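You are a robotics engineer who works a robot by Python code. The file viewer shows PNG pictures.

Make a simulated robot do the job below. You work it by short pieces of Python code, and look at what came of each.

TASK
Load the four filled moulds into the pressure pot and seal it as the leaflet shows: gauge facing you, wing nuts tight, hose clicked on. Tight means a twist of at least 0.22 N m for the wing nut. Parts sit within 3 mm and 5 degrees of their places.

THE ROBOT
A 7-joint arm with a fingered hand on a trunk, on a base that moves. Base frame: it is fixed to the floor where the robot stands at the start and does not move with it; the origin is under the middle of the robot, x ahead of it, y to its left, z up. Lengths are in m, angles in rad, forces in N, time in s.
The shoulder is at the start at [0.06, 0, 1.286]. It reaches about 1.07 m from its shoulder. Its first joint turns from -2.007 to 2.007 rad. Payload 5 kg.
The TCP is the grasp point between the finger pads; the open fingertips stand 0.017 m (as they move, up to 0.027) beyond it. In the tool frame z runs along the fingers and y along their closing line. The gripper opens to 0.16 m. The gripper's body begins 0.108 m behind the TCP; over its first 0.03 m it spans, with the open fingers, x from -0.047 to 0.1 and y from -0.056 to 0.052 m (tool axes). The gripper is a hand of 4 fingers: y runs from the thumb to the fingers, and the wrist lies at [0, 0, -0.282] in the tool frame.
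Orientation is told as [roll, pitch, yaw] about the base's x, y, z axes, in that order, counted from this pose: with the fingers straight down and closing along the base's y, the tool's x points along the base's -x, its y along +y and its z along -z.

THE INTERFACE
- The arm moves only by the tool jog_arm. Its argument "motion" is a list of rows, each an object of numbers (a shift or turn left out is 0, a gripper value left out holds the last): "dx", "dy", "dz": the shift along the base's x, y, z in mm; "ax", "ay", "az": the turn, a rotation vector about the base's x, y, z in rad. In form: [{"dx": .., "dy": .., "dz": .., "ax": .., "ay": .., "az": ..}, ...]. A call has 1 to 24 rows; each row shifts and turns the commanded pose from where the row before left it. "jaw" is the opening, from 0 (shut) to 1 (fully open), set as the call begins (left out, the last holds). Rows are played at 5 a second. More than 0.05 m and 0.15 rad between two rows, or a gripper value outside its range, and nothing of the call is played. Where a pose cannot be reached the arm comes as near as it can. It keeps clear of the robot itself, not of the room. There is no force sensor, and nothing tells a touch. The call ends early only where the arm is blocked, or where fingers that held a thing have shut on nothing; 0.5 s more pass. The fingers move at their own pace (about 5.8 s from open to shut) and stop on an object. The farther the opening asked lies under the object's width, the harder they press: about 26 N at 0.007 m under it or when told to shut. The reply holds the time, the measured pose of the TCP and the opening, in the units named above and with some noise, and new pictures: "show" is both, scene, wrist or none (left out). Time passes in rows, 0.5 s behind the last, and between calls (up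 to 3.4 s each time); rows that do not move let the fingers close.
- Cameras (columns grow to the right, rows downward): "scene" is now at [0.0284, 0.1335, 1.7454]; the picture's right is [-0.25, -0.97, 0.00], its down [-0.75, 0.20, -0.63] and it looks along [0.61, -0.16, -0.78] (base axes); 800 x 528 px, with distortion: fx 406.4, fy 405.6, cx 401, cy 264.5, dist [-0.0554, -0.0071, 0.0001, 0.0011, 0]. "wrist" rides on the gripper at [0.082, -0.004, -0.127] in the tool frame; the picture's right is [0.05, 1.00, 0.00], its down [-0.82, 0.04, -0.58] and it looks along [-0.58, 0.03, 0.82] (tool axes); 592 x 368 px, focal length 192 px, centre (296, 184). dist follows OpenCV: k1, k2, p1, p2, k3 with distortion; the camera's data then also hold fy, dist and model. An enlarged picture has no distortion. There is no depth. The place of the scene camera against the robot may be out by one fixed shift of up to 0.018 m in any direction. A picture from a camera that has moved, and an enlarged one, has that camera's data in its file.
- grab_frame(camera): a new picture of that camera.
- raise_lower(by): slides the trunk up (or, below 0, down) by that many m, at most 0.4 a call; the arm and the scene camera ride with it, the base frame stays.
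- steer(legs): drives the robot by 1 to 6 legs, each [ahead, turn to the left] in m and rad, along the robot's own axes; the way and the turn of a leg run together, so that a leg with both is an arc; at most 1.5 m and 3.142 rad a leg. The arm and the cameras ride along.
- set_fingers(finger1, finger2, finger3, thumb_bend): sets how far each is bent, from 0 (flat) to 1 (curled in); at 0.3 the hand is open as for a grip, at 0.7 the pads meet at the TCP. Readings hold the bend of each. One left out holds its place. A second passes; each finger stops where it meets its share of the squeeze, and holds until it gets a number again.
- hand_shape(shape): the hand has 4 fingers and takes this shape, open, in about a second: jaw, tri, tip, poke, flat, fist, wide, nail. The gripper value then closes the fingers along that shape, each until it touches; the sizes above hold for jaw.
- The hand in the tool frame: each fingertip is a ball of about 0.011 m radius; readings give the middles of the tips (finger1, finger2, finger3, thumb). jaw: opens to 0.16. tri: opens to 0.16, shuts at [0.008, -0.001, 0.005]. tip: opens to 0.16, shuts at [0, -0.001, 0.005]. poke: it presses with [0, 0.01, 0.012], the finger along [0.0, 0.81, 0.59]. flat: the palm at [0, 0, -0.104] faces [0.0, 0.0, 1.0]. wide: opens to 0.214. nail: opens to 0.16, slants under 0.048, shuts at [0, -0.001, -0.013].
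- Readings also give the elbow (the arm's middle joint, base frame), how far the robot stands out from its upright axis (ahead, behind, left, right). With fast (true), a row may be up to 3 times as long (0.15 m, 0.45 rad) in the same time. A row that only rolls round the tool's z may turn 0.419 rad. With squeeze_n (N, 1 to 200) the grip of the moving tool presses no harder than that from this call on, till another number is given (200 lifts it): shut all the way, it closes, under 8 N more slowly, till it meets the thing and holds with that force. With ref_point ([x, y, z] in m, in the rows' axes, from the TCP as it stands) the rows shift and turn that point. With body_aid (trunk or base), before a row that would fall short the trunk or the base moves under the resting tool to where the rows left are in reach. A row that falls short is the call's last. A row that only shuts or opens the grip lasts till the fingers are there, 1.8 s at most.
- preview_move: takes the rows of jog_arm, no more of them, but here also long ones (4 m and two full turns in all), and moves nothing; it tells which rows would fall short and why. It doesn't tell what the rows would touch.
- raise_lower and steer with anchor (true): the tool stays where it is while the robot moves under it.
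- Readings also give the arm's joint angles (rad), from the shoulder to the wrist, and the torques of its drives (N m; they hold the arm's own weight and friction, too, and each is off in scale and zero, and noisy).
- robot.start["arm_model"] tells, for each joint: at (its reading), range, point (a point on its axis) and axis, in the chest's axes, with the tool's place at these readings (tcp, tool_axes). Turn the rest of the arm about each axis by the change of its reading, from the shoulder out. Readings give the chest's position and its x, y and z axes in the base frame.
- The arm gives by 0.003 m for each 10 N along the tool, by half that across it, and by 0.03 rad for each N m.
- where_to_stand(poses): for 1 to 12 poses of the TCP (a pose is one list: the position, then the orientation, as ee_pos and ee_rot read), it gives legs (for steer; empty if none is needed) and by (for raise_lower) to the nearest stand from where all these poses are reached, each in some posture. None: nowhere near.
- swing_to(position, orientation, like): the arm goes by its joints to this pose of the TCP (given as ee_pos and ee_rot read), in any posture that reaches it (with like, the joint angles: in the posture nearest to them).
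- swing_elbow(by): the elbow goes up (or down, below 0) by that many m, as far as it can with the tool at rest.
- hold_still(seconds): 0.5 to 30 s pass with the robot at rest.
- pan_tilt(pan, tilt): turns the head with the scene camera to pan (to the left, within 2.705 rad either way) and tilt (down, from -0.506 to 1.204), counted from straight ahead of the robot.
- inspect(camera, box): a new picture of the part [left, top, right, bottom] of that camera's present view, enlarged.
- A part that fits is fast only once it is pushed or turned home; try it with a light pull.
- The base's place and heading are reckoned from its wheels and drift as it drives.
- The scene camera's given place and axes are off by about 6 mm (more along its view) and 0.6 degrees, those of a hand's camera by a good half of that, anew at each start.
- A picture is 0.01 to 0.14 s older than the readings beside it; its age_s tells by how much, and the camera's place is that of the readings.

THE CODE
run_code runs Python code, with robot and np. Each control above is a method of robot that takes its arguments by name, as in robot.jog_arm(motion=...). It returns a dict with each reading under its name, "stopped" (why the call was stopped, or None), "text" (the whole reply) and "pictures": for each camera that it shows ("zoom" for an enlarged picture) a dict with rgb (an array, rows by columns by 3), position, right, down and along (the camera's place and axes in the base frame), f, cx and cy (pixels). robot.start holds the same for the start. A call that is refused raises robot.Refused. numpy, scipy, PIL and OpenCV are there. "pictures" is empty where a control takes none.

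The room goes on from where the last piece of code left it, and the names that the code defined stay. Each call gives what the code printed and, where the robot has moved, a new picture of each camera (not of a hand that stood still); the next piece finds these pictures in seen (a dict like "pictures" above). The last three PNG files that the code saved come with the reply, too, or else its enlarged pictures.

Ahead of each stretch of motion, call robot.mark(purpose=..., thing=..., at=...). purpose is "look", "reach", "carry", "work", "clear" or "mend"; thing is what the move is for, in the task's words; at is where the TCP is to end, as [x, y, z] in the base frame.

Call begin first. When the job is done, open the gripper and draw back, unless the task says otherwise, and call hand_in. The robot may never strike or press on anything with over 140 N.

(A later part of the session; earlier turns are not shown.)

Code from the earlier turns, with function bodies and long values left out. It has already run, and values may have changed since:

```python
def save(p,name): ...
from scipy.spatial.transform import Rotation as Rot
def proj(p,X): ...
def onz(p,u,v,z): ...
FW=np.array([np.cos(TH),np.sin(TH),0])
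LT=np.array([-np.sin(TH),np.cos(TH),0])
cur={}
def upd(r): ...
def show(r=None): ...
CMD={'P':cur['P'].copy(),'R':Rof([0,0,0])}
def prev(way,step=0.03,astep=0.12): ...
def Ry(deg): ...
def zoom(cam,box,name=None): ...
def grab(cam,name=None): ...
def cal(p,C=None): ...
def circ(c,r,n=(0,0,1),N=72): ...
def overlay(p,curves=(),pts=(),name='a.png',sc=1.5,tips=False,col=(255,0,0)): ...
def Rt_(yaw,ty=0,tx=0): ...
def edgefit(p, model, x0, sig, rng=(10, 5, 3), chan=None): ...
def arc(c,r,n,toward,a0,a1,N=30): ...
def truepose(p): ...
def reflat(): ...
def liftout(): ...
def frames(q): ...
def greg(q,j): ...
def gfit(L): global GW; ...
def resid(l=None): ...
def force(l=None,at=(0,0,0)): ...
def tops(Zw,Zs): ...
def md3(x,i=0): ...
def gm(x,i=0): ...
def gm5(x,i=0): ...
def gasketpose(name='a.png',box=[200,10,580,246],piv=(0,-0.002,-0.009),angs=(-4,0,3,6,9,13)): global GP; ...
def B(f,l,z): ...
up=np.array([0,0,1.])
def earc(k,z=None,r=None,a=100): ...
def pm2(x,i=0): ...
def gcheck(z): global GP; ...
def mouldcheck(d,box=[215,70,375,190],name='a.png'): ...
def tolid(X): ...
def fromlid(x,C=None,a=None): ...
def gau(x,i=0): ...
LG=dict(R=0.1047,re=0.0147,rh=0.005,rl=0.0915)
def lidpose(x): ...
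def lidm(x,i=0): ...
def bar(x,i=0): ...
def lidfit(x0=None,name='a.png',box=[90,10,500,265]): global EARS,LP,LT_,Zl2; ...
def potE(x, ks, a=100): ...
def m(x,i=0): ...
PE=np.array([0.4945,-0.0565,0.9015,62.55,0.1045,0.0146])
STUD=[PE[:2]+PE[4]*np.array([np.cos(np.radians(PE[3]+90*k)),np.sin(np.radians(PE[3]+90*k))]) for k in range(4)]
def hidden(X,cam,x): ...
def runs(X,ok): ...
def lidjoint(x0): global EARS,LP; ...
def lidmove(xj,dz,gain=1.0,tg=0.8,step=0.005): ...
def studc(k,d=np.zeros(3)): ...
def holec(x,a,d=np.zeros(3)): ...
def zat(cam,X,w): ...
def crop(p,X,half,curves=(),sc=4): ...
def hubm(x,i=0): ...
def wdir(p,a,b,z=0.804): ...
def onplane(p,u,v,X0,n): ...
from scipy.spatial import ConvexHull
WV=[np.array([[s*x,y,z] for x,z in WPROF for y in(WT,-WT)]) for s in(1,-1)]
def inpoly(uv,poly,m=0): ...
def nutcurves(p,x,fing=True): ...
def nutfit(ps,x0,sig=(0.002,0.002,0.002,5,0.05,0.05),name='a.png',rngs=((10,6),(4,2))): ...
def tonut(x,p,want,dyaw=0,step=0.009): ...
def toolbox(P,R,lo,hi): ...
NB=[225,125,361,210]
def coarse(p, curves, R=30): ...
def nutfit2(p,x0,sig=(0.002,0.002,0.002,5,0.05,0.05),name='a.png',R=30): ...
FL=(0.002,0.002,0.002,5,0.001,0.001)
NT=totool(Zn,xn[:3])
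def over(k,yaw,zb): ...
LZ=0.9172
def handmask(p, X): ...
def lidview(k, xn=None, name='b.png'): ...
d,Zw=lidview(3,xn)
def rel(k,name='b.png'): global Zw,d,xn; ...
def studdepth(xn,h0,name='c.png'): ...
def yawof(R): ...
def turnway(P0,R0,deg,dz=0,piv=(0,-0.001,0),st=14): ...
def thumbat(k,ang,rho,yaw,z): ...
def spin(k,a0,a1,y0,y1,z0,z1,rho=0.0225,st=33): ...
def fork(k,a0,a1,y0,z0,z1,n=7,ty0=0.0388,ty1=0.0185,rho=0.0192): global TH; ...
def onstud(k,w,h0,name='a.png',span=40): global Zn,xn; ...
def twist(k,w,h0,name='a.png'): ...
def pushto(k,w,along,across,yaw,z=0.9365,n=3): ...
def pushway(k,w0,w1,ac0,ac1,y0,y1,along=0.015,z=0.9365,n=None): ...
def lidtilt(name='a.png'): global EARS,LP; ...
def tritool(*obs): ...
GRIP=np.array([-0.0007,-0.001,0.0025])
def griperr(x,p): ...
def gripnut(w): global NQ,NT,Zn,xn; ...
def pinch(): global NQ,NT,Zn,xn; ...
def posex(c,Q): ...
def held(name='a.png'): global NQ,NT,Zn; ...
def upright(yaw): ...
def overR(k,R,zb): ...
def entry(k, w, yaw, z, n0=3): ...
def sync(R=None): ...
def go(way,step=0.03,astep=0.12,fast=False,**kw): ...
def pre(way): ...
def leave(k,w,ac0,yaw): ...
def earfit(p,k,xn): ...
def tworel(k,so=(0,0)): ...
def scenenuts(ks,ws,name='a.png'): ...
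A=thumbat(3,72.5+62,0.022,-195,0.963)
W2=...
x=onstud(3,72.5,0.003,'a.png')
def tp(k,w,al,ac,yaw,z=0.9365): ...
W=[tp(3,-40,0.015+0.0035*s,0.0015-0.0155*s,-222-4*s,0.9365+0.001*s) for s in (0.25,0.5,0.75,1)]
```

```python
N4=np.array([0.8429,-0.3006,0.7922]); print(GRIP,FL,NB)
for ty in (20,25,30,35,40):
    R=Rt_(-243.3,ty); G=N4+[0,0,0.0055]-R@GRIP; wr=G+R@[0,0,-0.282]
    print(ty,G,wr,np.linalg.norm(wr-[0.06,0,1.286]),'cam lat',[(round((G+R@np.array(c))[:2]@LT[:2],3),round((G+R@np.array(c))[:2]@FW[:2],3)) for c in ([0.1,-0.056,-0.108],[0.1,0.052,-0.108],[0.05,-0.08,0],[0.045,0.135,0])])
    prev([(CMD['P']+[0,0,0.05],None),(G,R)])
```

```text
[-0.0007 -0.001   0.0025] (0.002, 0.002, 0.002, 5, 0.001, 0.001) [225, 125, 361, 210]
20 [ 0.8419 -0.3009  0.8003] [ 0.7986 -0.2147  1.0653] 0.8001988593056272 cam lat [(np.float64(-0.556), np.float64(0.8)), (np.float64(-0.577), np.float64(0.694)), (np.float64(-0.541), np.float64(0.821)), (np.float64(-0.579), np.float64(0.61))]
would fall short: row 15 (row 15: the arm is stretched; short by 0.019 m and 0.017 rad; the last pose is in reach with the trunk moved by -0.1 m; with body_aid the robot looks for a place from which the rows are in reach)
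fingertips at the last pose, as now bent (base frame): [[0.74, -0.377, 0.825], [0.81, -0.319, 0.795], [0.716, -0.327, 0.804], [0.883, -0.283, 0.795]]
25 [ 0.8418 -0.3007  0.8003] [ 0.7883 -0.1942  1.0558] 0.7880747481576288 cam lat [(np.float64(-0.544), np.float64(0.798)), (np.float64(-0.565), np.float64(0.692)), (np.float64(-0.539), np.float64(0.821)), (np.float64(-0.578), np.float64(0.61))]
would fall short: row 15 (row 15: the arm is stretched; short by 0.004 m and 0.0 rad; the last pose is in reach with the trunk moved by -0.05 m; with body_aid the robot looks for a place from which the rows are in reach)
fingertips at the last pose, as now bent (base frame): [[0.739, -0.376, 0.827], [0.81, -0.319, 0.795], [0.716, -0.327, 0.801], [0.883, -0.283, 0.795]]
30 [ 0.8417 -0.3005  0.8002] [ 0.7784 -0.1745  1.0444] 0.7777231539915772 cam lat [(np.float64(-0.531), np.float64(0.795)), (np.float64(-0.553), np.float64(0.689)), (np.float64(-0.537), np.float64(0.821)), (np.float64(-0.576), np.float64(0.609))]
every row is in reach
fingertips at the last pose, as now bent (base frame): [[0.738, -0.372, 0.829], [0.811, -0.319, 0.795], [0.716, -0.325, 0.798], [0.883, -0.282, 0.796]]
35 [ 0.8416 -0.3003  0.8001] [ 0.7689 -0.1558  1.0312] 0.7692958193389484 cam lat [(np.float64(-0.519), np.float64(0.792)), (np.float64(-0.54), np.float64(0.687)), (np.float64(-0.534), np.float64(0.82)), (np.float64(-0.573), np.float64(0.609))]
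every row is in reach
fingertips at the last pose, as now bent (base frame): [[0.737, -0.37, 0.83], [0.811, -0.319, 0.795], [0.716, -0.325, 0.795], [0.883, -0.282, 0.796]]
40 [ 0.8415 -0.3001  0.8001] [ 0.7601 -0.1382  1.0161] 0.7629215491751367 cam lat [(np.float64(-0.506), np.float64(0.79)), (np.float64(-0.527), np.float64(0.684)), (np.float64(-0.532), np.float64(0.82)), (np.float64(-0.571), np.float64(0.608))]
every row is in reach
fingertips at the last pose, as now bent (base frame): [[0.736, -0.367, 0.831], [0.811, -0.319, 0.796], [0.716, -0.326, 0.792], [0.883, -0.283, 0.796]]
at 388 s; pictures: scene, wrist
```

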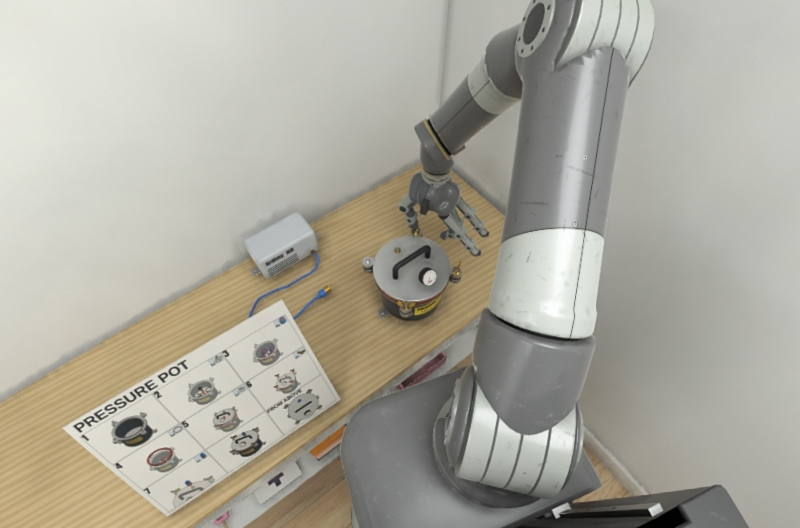

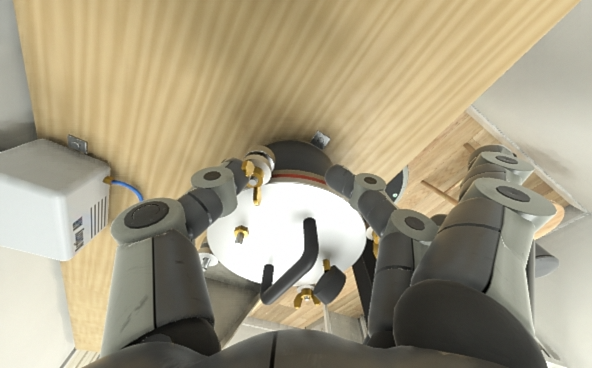

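```python
R4=Rt_(-243.3,24); G4=N4+[0,0,0.0055]-R4@GRIP
W=[tp(3,-40+8*s,0.0185-0.004*s,-0.014+0.0305*s,-226,0.937) for s in (1/3,2/3,1)]
P=W[-1][0]; W+=[(P+[0,0,0.026],W[-1][1],0.013),(P+[0.03,-0.02,0.045],Rt_(-228,3),0.03),(G4+[-0.03,0.02,0.135],Rt_(-243.3,23),0.04),(G4+[0,0,0.122],R4,0.02)]
robot.mark(purpose='reach',thing='fourth wing nut',at=[float(v) for v in G4])
if pre(W):
    go(W)
    Zn=zat('wrist',N4,90); xn=nutfit2(Zn,[*N4,26.7,0,0],(0.003,0.003,0.0005,5,0.001,0.001),R=40); print(force())
    scenenuts([1,2,3],[-115,-53,-32],'b.png')
```

```text
every row is in reach
t 391.8 P [ 0.8427 -0.2994  0.9268] rpy [  0.3  24.1 116.8] w 0.0513 stopped None
 q [ 0.307  1.388  0.145  0.644 -0.866  1.045  2.416] tau [ -2.67 -34.78   1.33 -11.17  -0.78  -0.53  -0.12] bend [0.02, 0.57, 0.02, 0.57] tips [[0.0299, 0.125, -0.0157], [0.0007, 0.0355, 0.0061], [-0.0294, 0.1244, -0.015], [0.0008, -0.0376, 0.0043]] chest [-0.0011, 0.0003, 1.2887]
 err mm [0.8629 1.3122 4.5314] deg [-0.25  0.23 -0.07]
nut [ 0.8417 -0.2998  0.789  26.7488] tilt [0. 0.](163, 0.26) tool mm [-54.6  -2.4 124. ] rel z,x,y [-89.9  -0.4 -24.1]
(array([-0.8,  1.7,  2.2]), 4.0)
nut [   0.4016   -0.0087    0.9267 -112.5729] tilt [-0.  -0.6](170, 0.28)
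nut [  0.4436  -0.1469   0.9272 -49.6127] tilt [-13.3  -0.1](28, 0.52)
nut [  0.5877  -0.1051   0.9268 -28.6596] tilt [ 1.7 -1.2](130, 0.48)
at 392 s; pictures: scene, wrist, a.png, b.png
```

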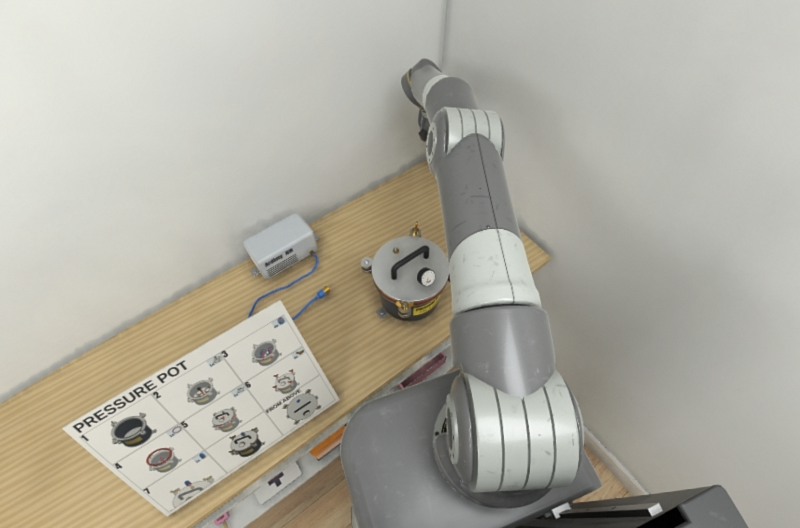

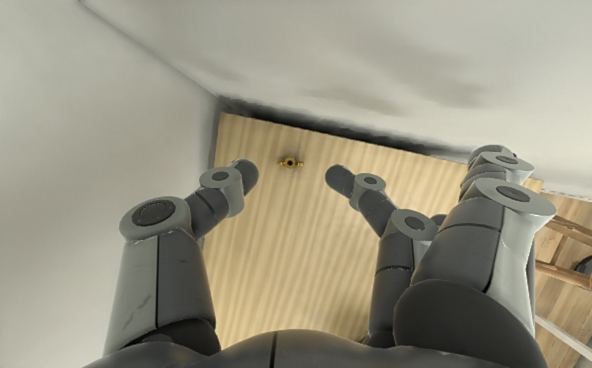

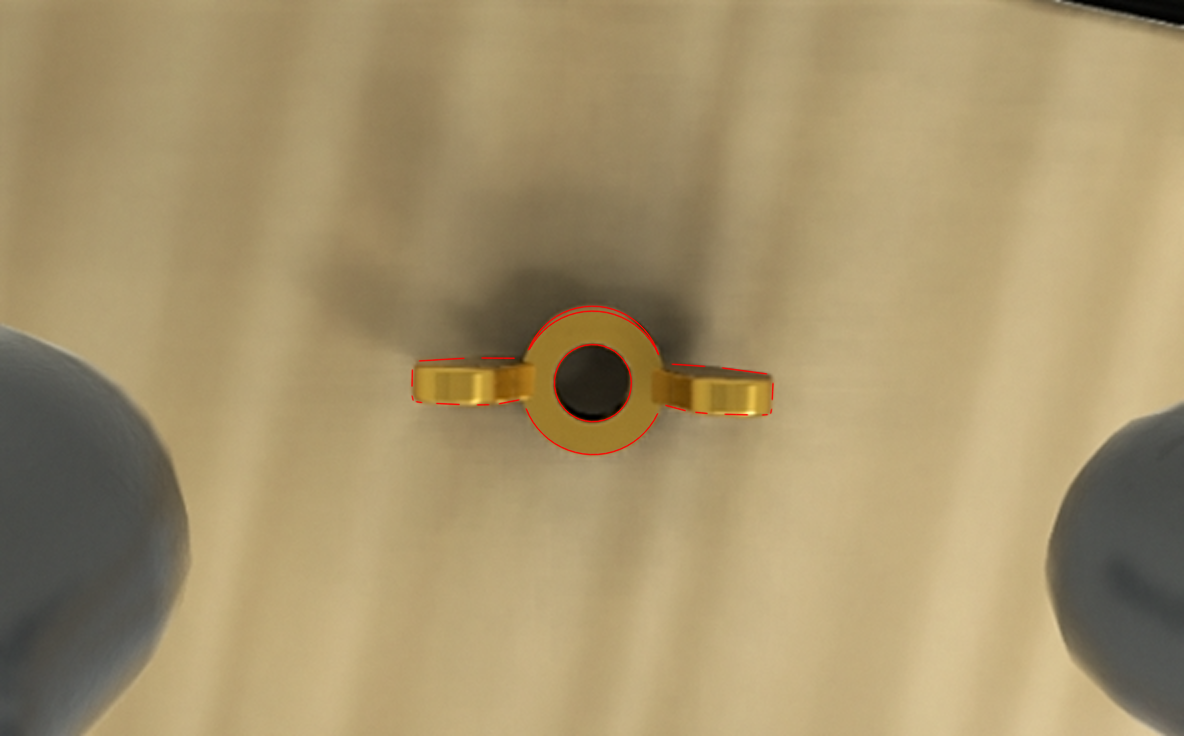

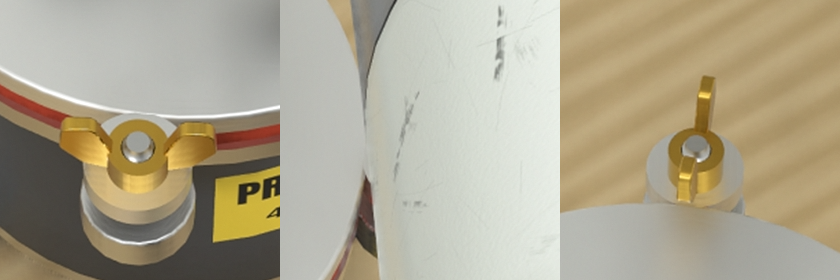

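```python
r=robot.raise_lower(by=-0.105); upd(r); show(); sync(R4)
Zn=zoom('wrist',[225,130,361,215]); xn=nutfit2(Zn,[*xn[:2],0.792,26.7,0,0],FL,R=40); print(griperr(xn,Zn)*1000,force())
```

```text
t 393.6 P [ 0.8423 -0.2989  0.8204] rpy [  0.4  24.3 116.8] w 0.0513 stopped None
 q [ 0.309  1.386  0.145  0.653 -0.869  1.037  2.424] tau [ -2.66 -34.21   1.8  -11.8   -0.62  -0.65  -0.12] bend [0.02, 0.57, 0.02, 0.57] tips [[0.0299, 0.125, -0.0157], [0.0007, 0.0355, 0.0061], [-0.0294, 0.1244, -0.015], [0.0008, -0.0376, 0.0043]] chest [-0.0007, 0.0012, 1.1832]
CMD [ 0.8417 -0.2992  0.8199]
nut [ 0.8418 -0.3005  0.7889 26.4095] tilt [-0. -0.](173, 0.33) tool mm [-11.3  -1.7  27.2] rel z,x,y [-90.3  -0.3 -24.3]
[-8.3198 -0.6562 19.6934] (array([-1. ,  1.2,  2.7]), 5.0)
at 394 s; pictures: scene, wrist, a.png
```

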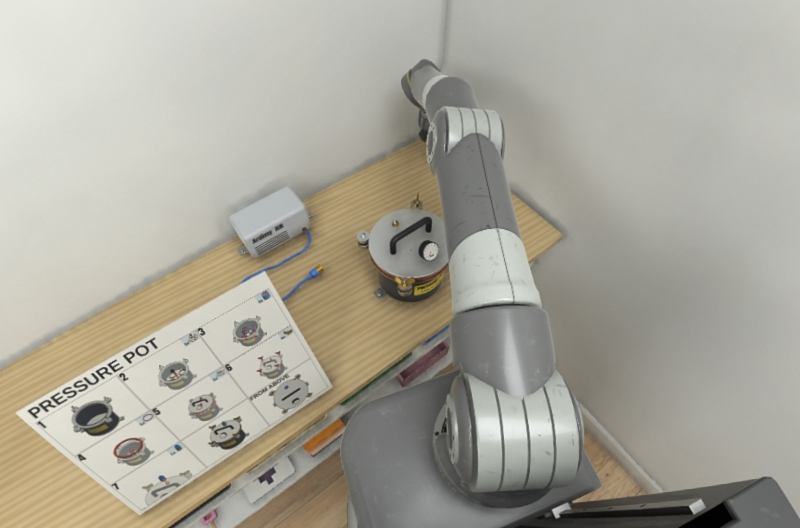

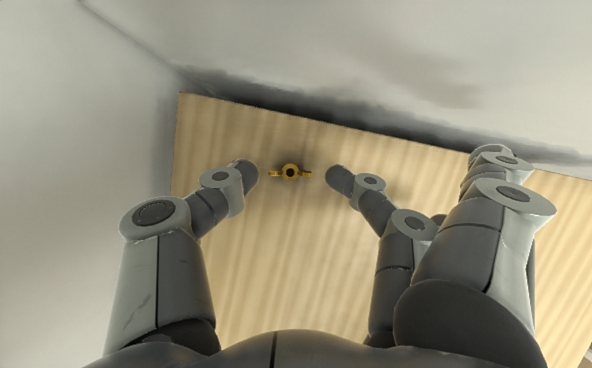

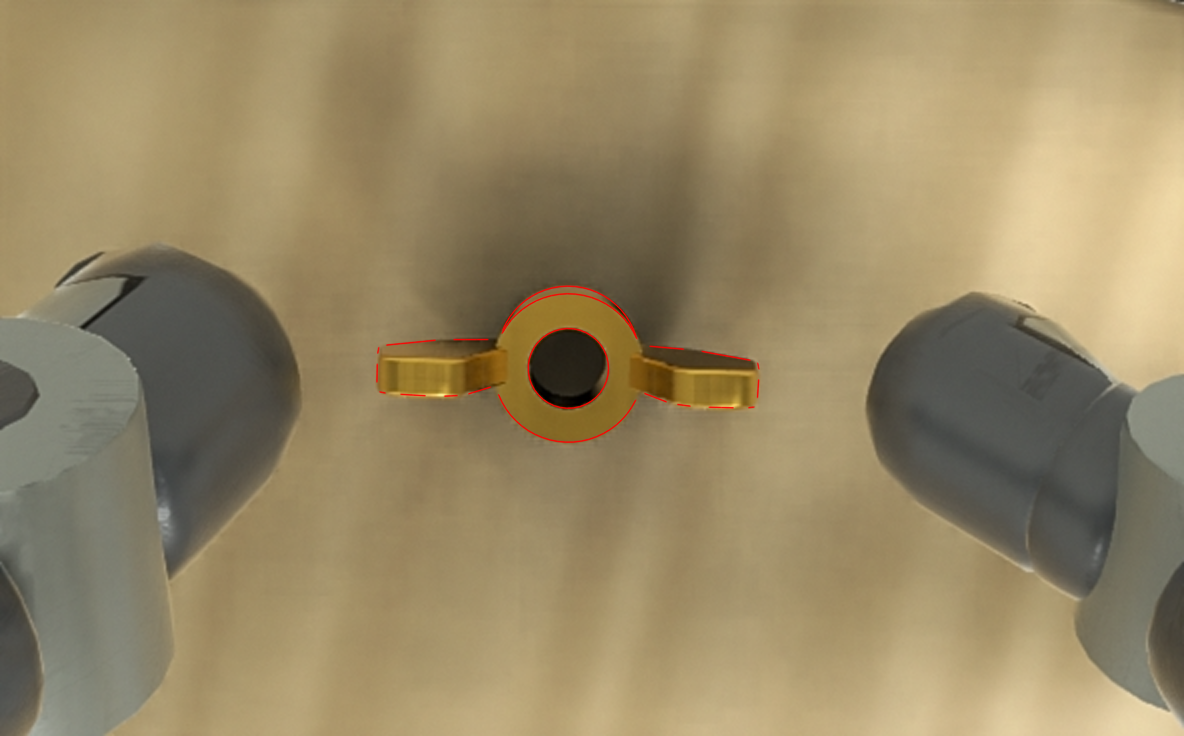

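```python
P_,R_=truepose(Zn); d=R_@griperr(xn,Zn); print(P_,d)
go([(CMD['P']+d+[0,0,0.0005],None,0.007)],jaw=0.048/0.16)
Zn=zoom('wrist',NB); xn=nutfit2(Zn,xn,FL,'b.png'); e=griperr(xn,Zn); print('grip err',e*1000,R4@e*1000,force())
```

```text
[ 0.84   -0.3003  0.8183] [ 0.0007 -0.0002 -0.0214]
t 394.6 P [ 0.8419 -0.3012  0.8004] rpy [  0.4  24.3 116.8] w 0.049 stopped None
 q [ 0.305  1.431  0.14   0.613 -0.864  1.028  2.426] tau [ -3.1  -33.87   1.79 -11.05  -0.66  -0.64  -0.14] bend [0.03, 0.58, 0.03, 0.58] tips [[0.0294, 0.1214, -0.0116], [0.0003, 0.0339, 0.0065], [-0.0305, 0.1222, -0.0122], [0.0007, -0.0376, 0.0035]] chest [-0.0006, 0.0012, 1.1832]
 err mm [-0.5387 -1.8146  1.3646] deg [-0.43  0.19 -0.04]
nut [ 0.8425 -0.2998  0.7911 26.3434] tilt [-0. -0.](171, 0.26) tool mm [-3.7 -1.9  8. ] rel z,x,y [-90.2  -0.3 -24.3]
grip err [-0.7198 -0.9208  0.4923] [ 0.6171  0.8223 -0.7425] (array([-1. ,  1.3,  3.3]), 4.6)
at 395 s; pictures: scene, wrist, b.png
```

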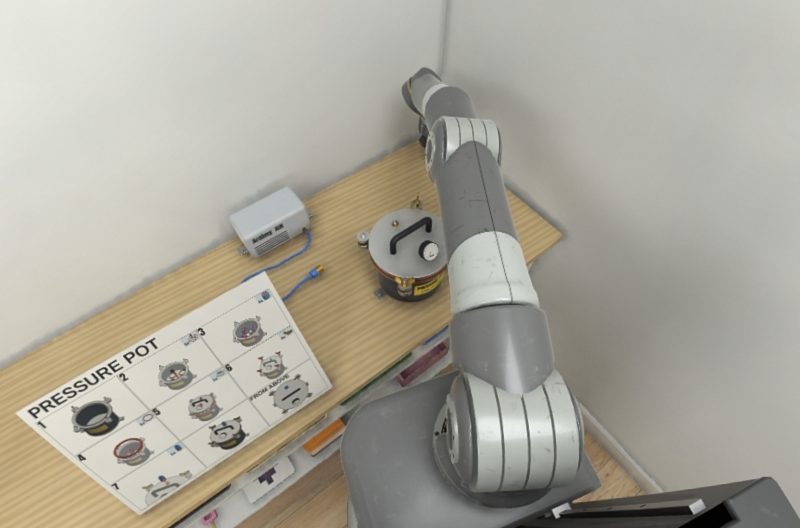

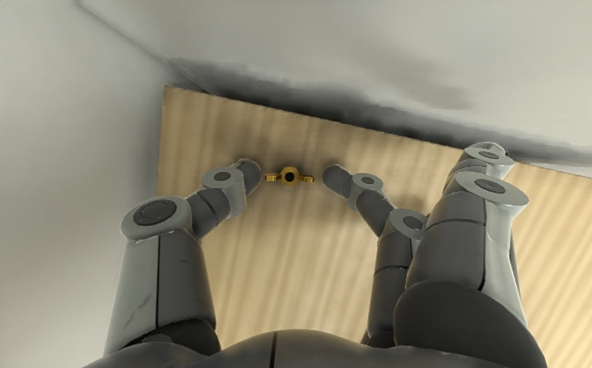

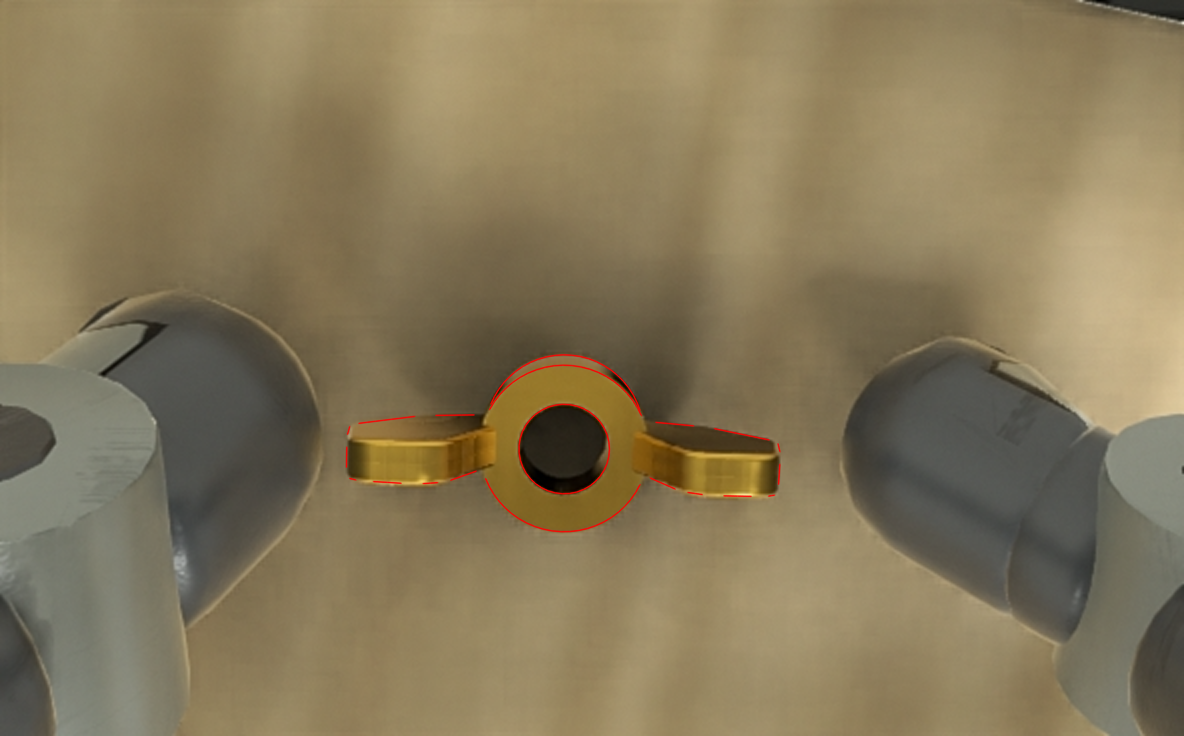

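```python
u=lambda a:np.array([np.cos(np.radians(a)),np.sin(np.radians(a)),0])
go([(CMD['P']+u(116.7)*0.0011+u(26.7)*0.0009+[0,0,-0.0003],None)],squeeze_n=6)
Zn=zoom('wrist',NB); xn=nutfit2(Zn,xn,FL,'b.png'); e=griperr(xn,Zn); print('grip err',e*1000,R4@e*1000)
if abs((R4@e)@u(116.7)+0.0006)<0.0008:
    pinch(); print(NT,force())
```

```text
t 395.3 P [ 0.8421 -0.2991  0.7995] rpy [  0.2  24.3 116.7] w 0.0488 stopped None
 q [ 0.304  1.433  0.14   0.609 -0.862  1.028  2.428] tau [ -3.02 -33.22   2.42  -9.91  -0.4   -0.46  -0.16] bend [0.03, 0.58, 0.02, 0.58] tips [[0.0294, 0.1214, -0.0116], [0.0003, 0.0339, 0.0065], [-0.0303, 0.1219, -0.0131], [0.0007, -0.0376, 0.0035]] chest [-0.0008, 0.0012, 1.1832]
 err mm [-0.6484 -1.1017  0.7646] deg [-0.36  0.05 -0.08]
nut [ 0.8416 -0.2999  0.7902 26.2894] tilt [-0. -0.](171, 0.41) tool mm [-2.7 -0.4  8.1] rel z,x,y [-90.2  -0.2 -24.3]
grip err [0.3177 0.6471 0.5846] [-0.3408 -0.7624 -0.4049]
396.6 tip 0.0372 [0.12, 0.62, 0.14, 0.61] [[0.0299, 0.1127, -0.0039], [-0.0006, 0.0272, 0.0056], [-0.0305, 0.1092, -0.0025], [-0.0006, -0.0311, 0.0046]] None
nut [ 0.8419 -0.2984  0.793  26.2421] tilt [ 0.  -0.3](145, 0.26) tool mm [-1.8 -0.8  7.7] rel z,x,y [-90.4  -0.4 -24.2]
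[-0.0018 -0.0008  0.0077] (array([0.1, 1.8, 5.8]), 5.6)
at 397 s; pictures: scene, wrist, b.png, a.png
```

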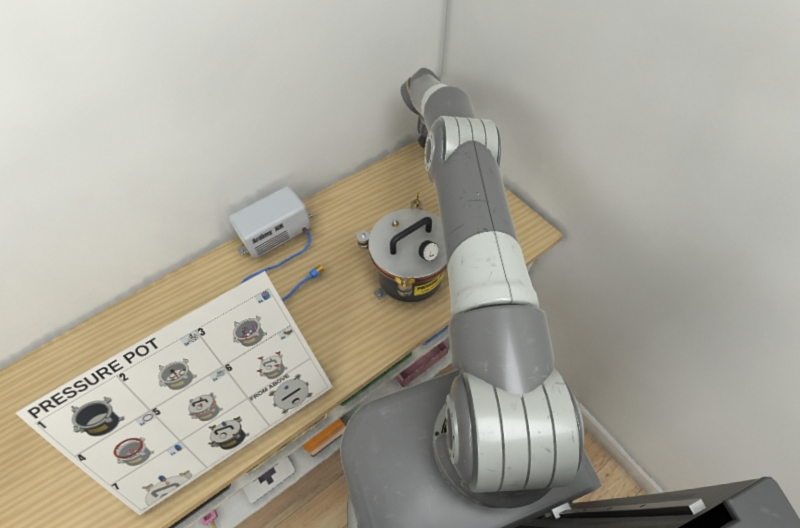

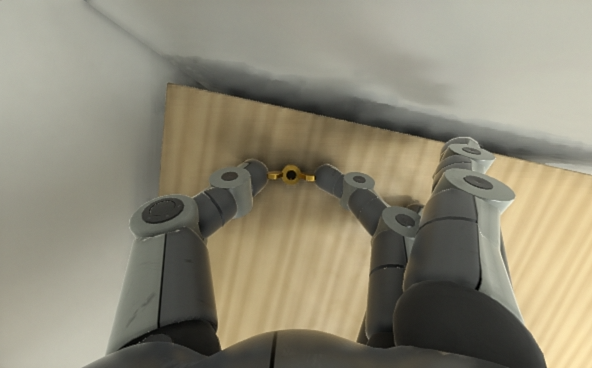

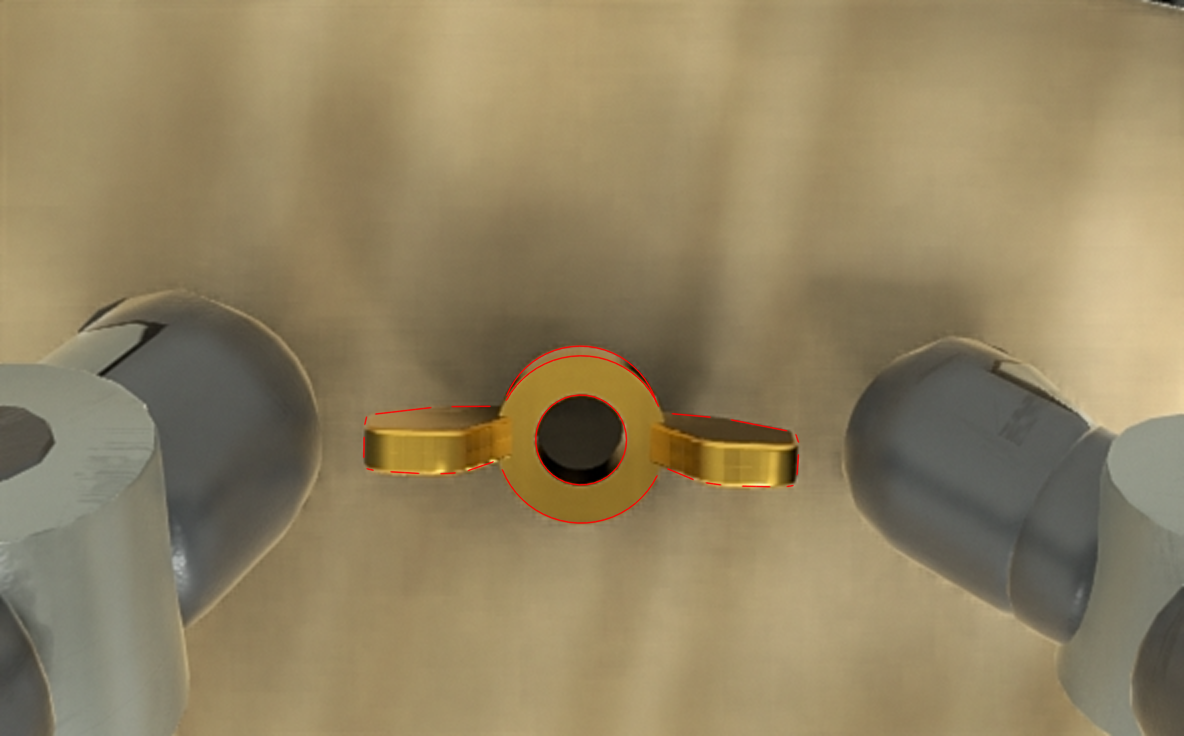

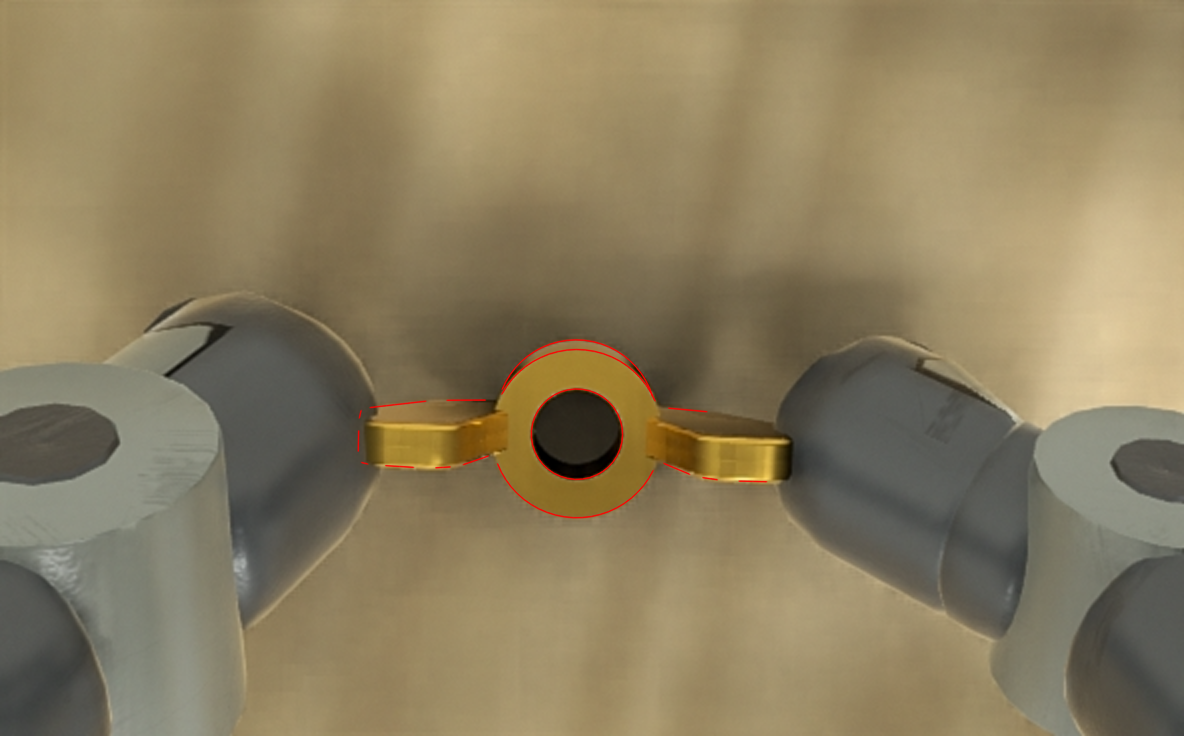

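```python
robot.mark(purpose='carry',thing='fourth wing nut',at=[float(STUD[0][0]),float(STUD[0][1]),0.941])
go([(CMD['P']+[-0.002,0.002,0.018],None,0.009)])
r=robot.raise_lower(by=0.105); upd(r); show(); sync(R4)
x=held(); print(NT,NQ)
def upr(yaw,ty=24):
    R=Rt_(yaw,ty); n=R@NQ[:,2]; a=np.cross(n,up); return Rot.from_rotvec(a/np.linalg.norm(a)*np.arccos(n[2])).as_matrix()@R
R=upr(-92); P=overR(0,R,0.936); print(P)
P0=CMD['P'].copy()
W=[(P0+(P-P0)*[0.22,0.22,0]+[0,0,0.04],Rt_(-230,24),0.035,0.2),(P0+(P-P0)*[0.55,0.55,0]+[0,0,0.075],Rt_(-170,24),0.035,0.2),(P0+(P-P0)*[0.92,0.92,0]+[0,0,0.062],Rt_(-100,24),0.035,0.2),(P+[0,0,0.012],R,0.02),(P,R,0.012)]
prev(W)
```

```text
t 397.7 P [ 0.8415 -0.2968  0.8154] rpy [  0.4  24.4 116.8] w 0.036 stopped None
 q [ 0.302  1.388  0.134  0.66  -0.859  1.026  2.435] tau [ -2.69 -33.65   1.82 -11.43  -0.73  -0.48  -0.15] bend [0.16, 0.61, 0.13, 0.61] tips [[0.0301, 0.1079, -0.0022], [-0.0001, 0.0285, 0.0063], [-0.0305, 0.1092, -0.0025], [-0.0006, -0.0311, 0.0046]] chest [-0.0005, 0.0012, 1.1831]
 err mm [ 0.7516 -0.8017 -1.3354] deg [-0.53  0.14 -0.1 ]
t 399.5 P [ 0.8408 -0.2964  0.9215] rpy [  0.4  24.4 116.8] w 0.0359 stopped None
 q [ 0.305  1.388  0.148  0.661 -0.876  1.028  2.44 ] tau [ -3.29 -34.17   2.06 -11.39  -0.59  -0.46  -0.13] bend [0.15, 0.61, 0.12, 0.61] tips [[0.03, 0.109, -0.0026], [-0.0001, 0.0285, 0.0063], [-0.0294, 0.1114, -0.0045], [-0.0006, -0.0311, 0.0046]] chest [0.0002, 0.0006, 1.2885]
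CMD [ 0.841  -0.296   0.9216]
nut [ 0.8407 -0.2982  0.9121 26.1804] tilt [0.2 0.4](158, 0.27) tool mm [-1.7 -0.3  8.2] rel z,x,y [-90.5  -0.1 -24.7]
[-0.0017 -0.0003  0.0082] [[ 0.0083 -0.9086  0.4177]
 [-1.     -0.008   0.0023]
 [ 0.0013 -0.4177 -0.9086]]
[0.5429 0.0344 0.9546]
every row is in reach
fingertips at the last pose, as now bent (base frame): [[0.652, 0.057, 0.97], [0.571, 0.036, 0.948], [0.653, 0.002, 0.945], [0.512, 0.037, 0.95]]
at 399 s; pictures: scene, wrist, a.png
```

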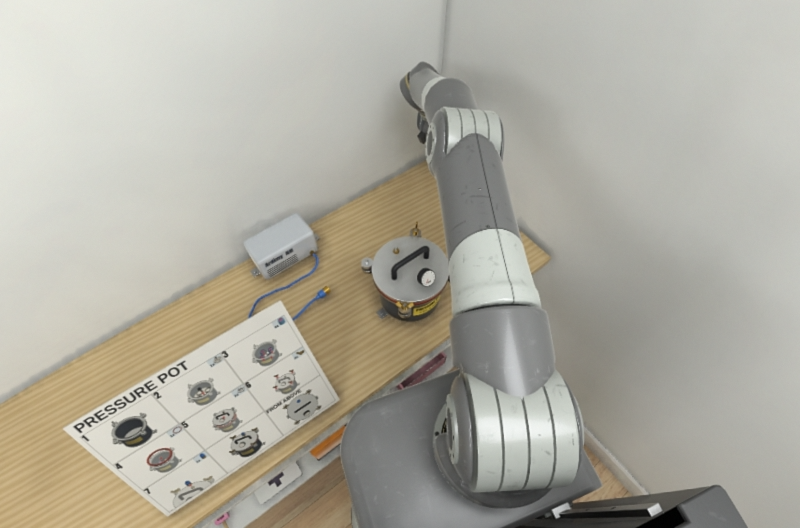

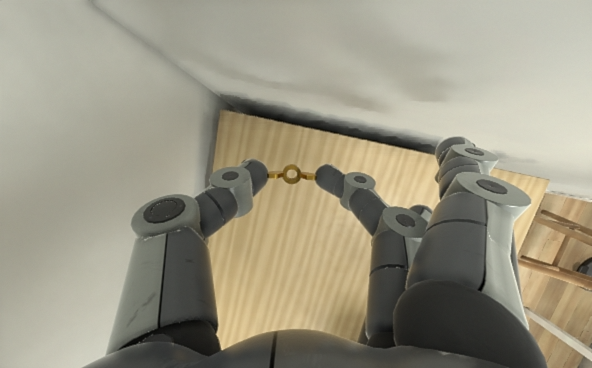

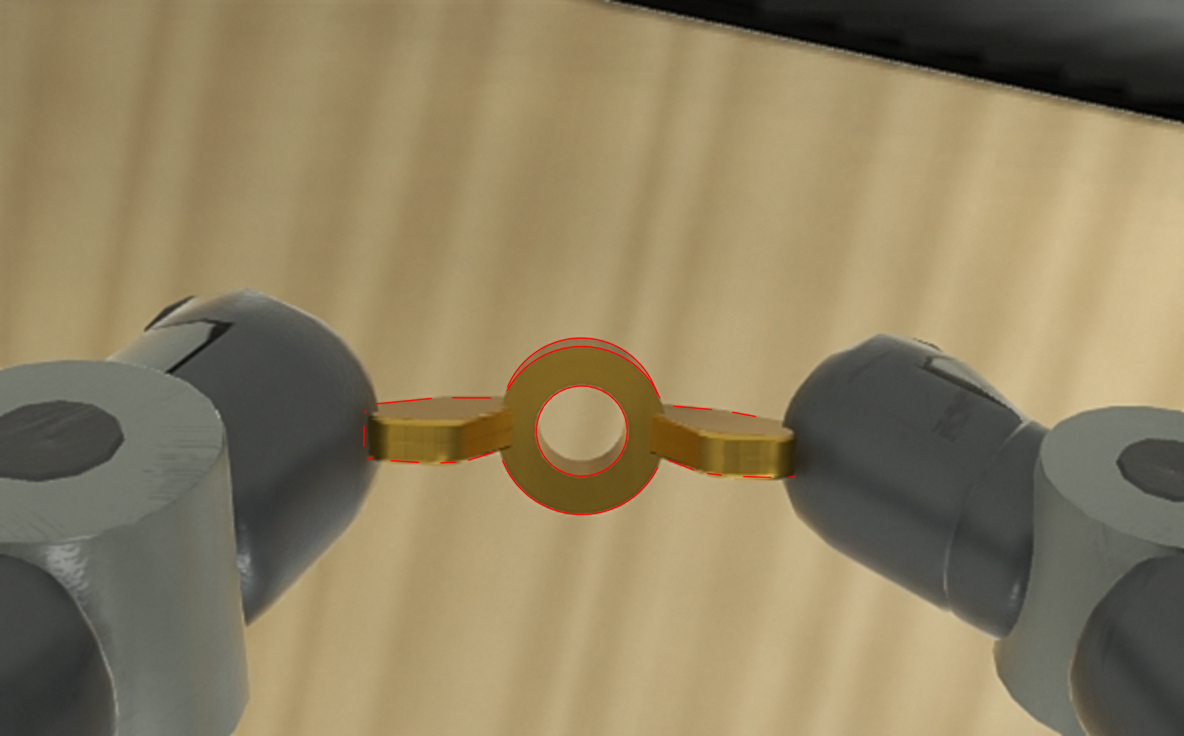

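```python
go(W,fast=True)
x=held('a.png'); print(cur['fingertips'])
e=rel(0,'b.png'); print(CMD['R']@e*1000)
e2=tworel(0)
```

```text
t 403.9 P [0.5407 0.037  0.9513] rpy [  0.4  24.8 -92. ] w 0.0358 stopped None
 q [ 1.028  1.178  1.084  1.995 -1.133  0.815  0.328] tau [ -2.69 -19.33  13.36  -2.92   0.37  -0.4   -0.13] bend [0.22, 0.61, 0.21, 0.61] tips [[0.0298, 0.1012, 0.0017], [-0.0001, 0.0285, 0.0063], [-0.0294, 0.1022, 0.0012], [-0.0006, -0.0311, 0.0046]] chest [0.0009, 0.0002, 1.2866]
 err mm [-2.2285  2.6352 -3.3025] deg [ 0.11 -0.24 -0.18]
nut [  0.5425   0.0403   0.9433 177.5568] tilt [-0.1 -0.5](150, 0.26) tool mm [-1.7 -0.5  8.2] rel z,x,y [-90.4   0.3 -25. ]
[[0.0298, 0.1012, 0.0017], [-0.0001, 0.0285, 0.0063], [-0.0294, 0.1022, 0.0012], [-0.0006, -0.0311, 0.0046]]
nut [  0.5425   0.0403   0.9433 177.5342] tilt [-0.1 -0.6](152, 0.28) tool mm [-1.7 -0.5  8.2] rel z,x,y [-90.4   0.3 -25. ]
lidview [ 3.8279  0.4408 -0.7097] -1.05 (72, 0.48)
stud in tool [-10.5602   3.5721  19.017 ] nut bottom [-6.0865 -0.448  17.6595] stud-nut [-4.4737  4.0201  1.3574]
[ 3.9026 -3.6363 -3.0926]
nut [  0.5425   0.0403   0.9433 177.5839] tilt [ 0.1 -0.2](153, 0.23) tool mm [-1.7 -0.5  8.2] rel z,x,y [-90.4  -0.  -24.8]
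ear wrist [-0.1038  1.0564] (31, 0.31)
nut [  0.5405   0.0399   0.9432 174.406 ] tilt [-2.6  0.6](100, 0.29)
ear scene [4.2129 2.4455] (20, 0.58)
ear axis - nut bottom, world mm [-0.1348 -0.8976  7.4309] tool [-0.8192 -0.1034 -0.3769]
at 404 s; pictures: scene, wrist, a.png, b.png
```

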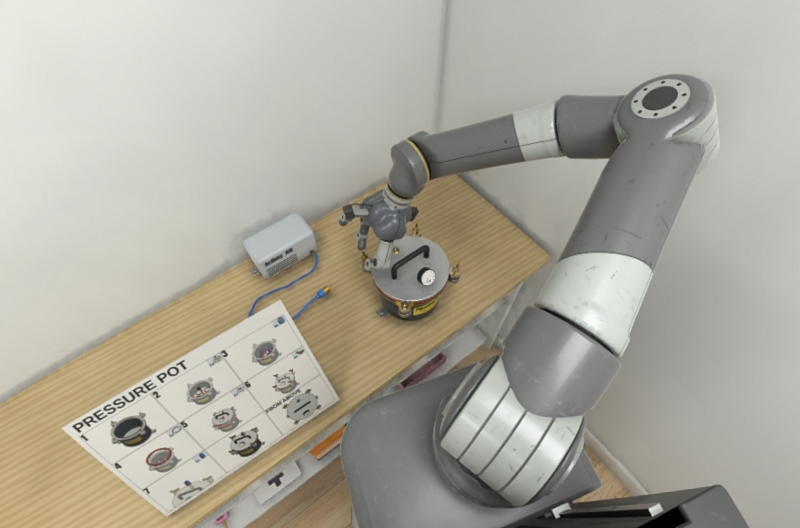

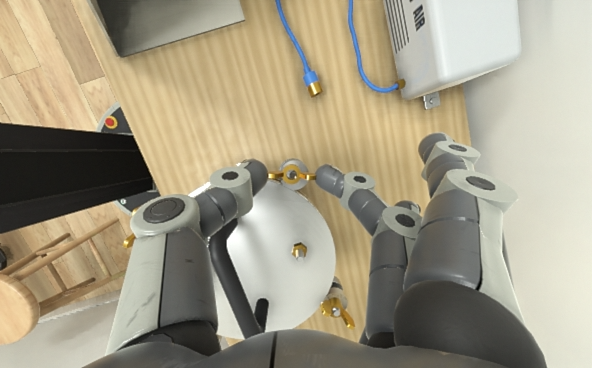

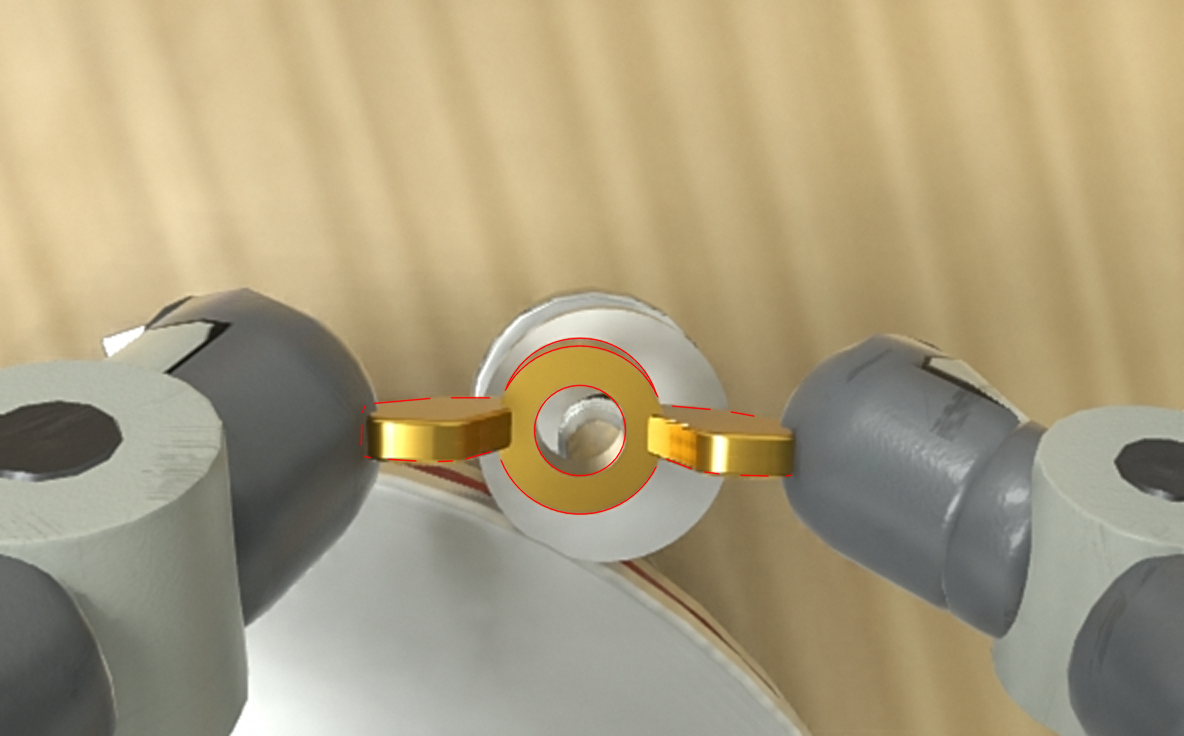

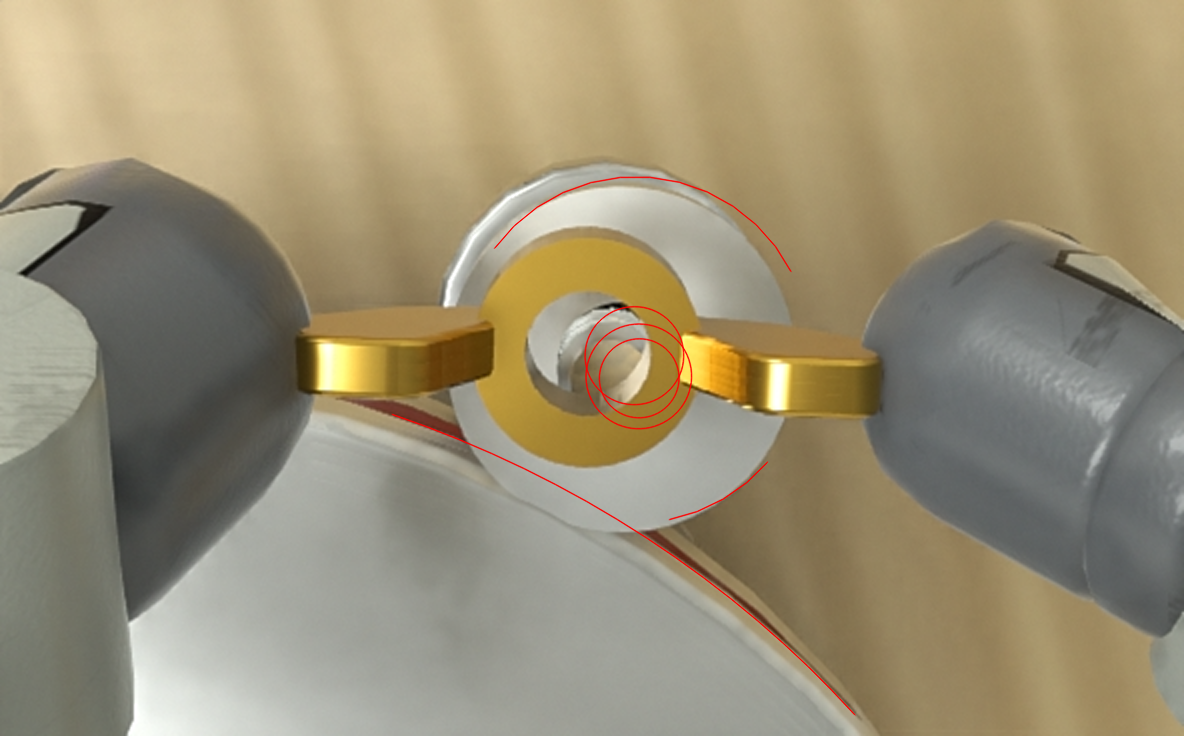

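```python
q=cal(Zw); P_,R_=truepose(Zw); c=P_+R_@NT; print('nut top',c,q['position'])
for z in (0.914,0.917):
    pts=np.array([onz(q,u_/2,v_/2,z) for u_,v_ in ((615,186),(622,531),(792,350))]); ce=(pts[0]+pts[1])/2; print(z,ce,np.linalg.norm(pts[0]-pts[1])/2,np.linalg.norm(pts[2]-ce))
Zh=zoom('wrist',[272,162,312,187],'a.png'); Zs=zat('scene',[*STUD[0],0.93],70); save(Zs,'b.png')
Zc2=zat('wrist',[0.58,0.155,0.792],90); save(Zc2,'c.png'); Zn2=zat('wrist',[0.548,-0.0395,0.93],60); Zfull=grab('wrist')
```

```text
nut top [0.5425 0.0403 0.9433] [0.5414 0.0602 1.0996]
0.914 [0.555  0.0753 0.914 ] 0.05691875005113568 0.05966984910451994
0.917 [0.5548 0.0751 0.917 ] 0.05599849600249084 0.05870511568765585
at 404 s; pictures: a.png, b.png, c.png
```

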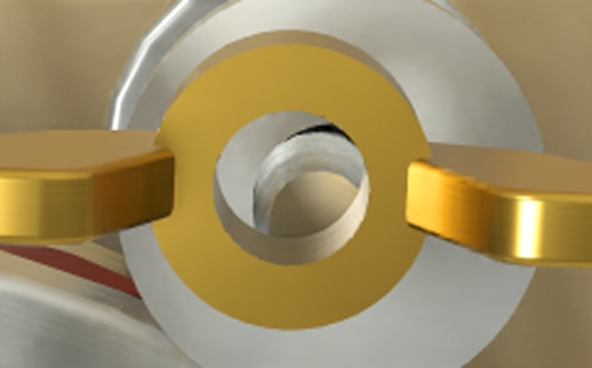

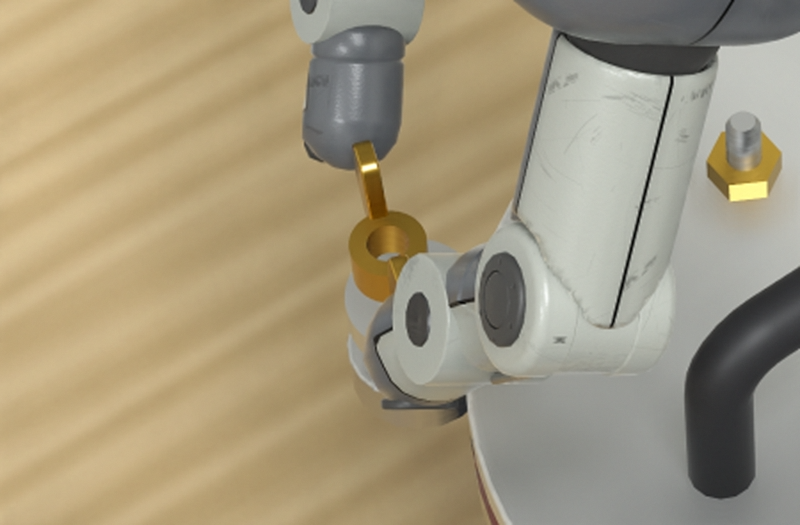

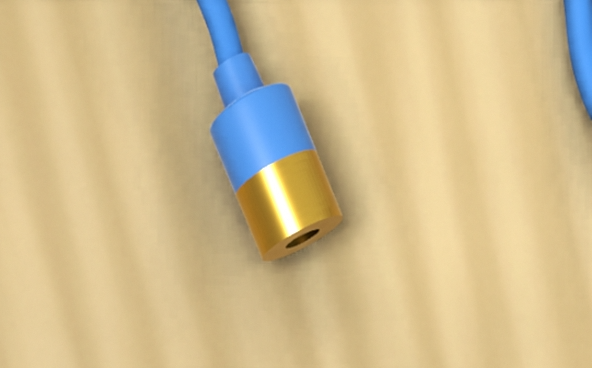

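```python
print(LG)
Ze=zat('wrist',[*STUD[0],0.922],100); q=cal(Ze); x=nutfit2(Ze,xn,(0.002,0.002,0.001,3,0.02,0.02),None,R=15); cn,Qn=lidpose(x); bt=cn-Qn[:,2]*0.0104
o=np.array([*(STUD[0]-PE[:2]),0]); c=np.array([*STUD[0],LZ])+[0.002,0,0]; X=arc(c,LG['re'],up,o,-170,170)
h=proj(q,cn+np.vstack(WV+[circ([0,0,0],0.008),circ([0,0,-0.0104],0.008)])@Qn.T); L=runs(X,~inpoly(proj(q,X),h[ConvexHull(h).vertices],3))
m=lambda x,i=0:[l+x for l in L]
d,e=edgefit(Ze,m,np.zeros(3),[0.002,0.002,0.003],rng=(4,3,2)); print(c+d,e,'ear - nut bottom',(c+d-bt)*1000)
overlay(Ze,m(d)+studc(0,d+[0.002,0,0]),name='a.png',sc=2)
```

```text
{'R': 0.1045, 're': np.float64(0.01412185506703291), 'rh': np.float64(0.004723855556291522), 'rl': np.float64(0.09181482428812934)}
nut [  0.5425   0.0403   0.9433 177.566 ] tilt [ 0.1 -0.2](153, 0.25) tool mm [-1.7 -0.5  8.2] rel z,x,y [-90.4  -0.1 -24.9]
[0.5454 0.0362 0.9164] (20, 0.22) ear - nut bottom [  2.8696  -4.1008 -16.494 ]
at 404 s; pictures: a.png
```

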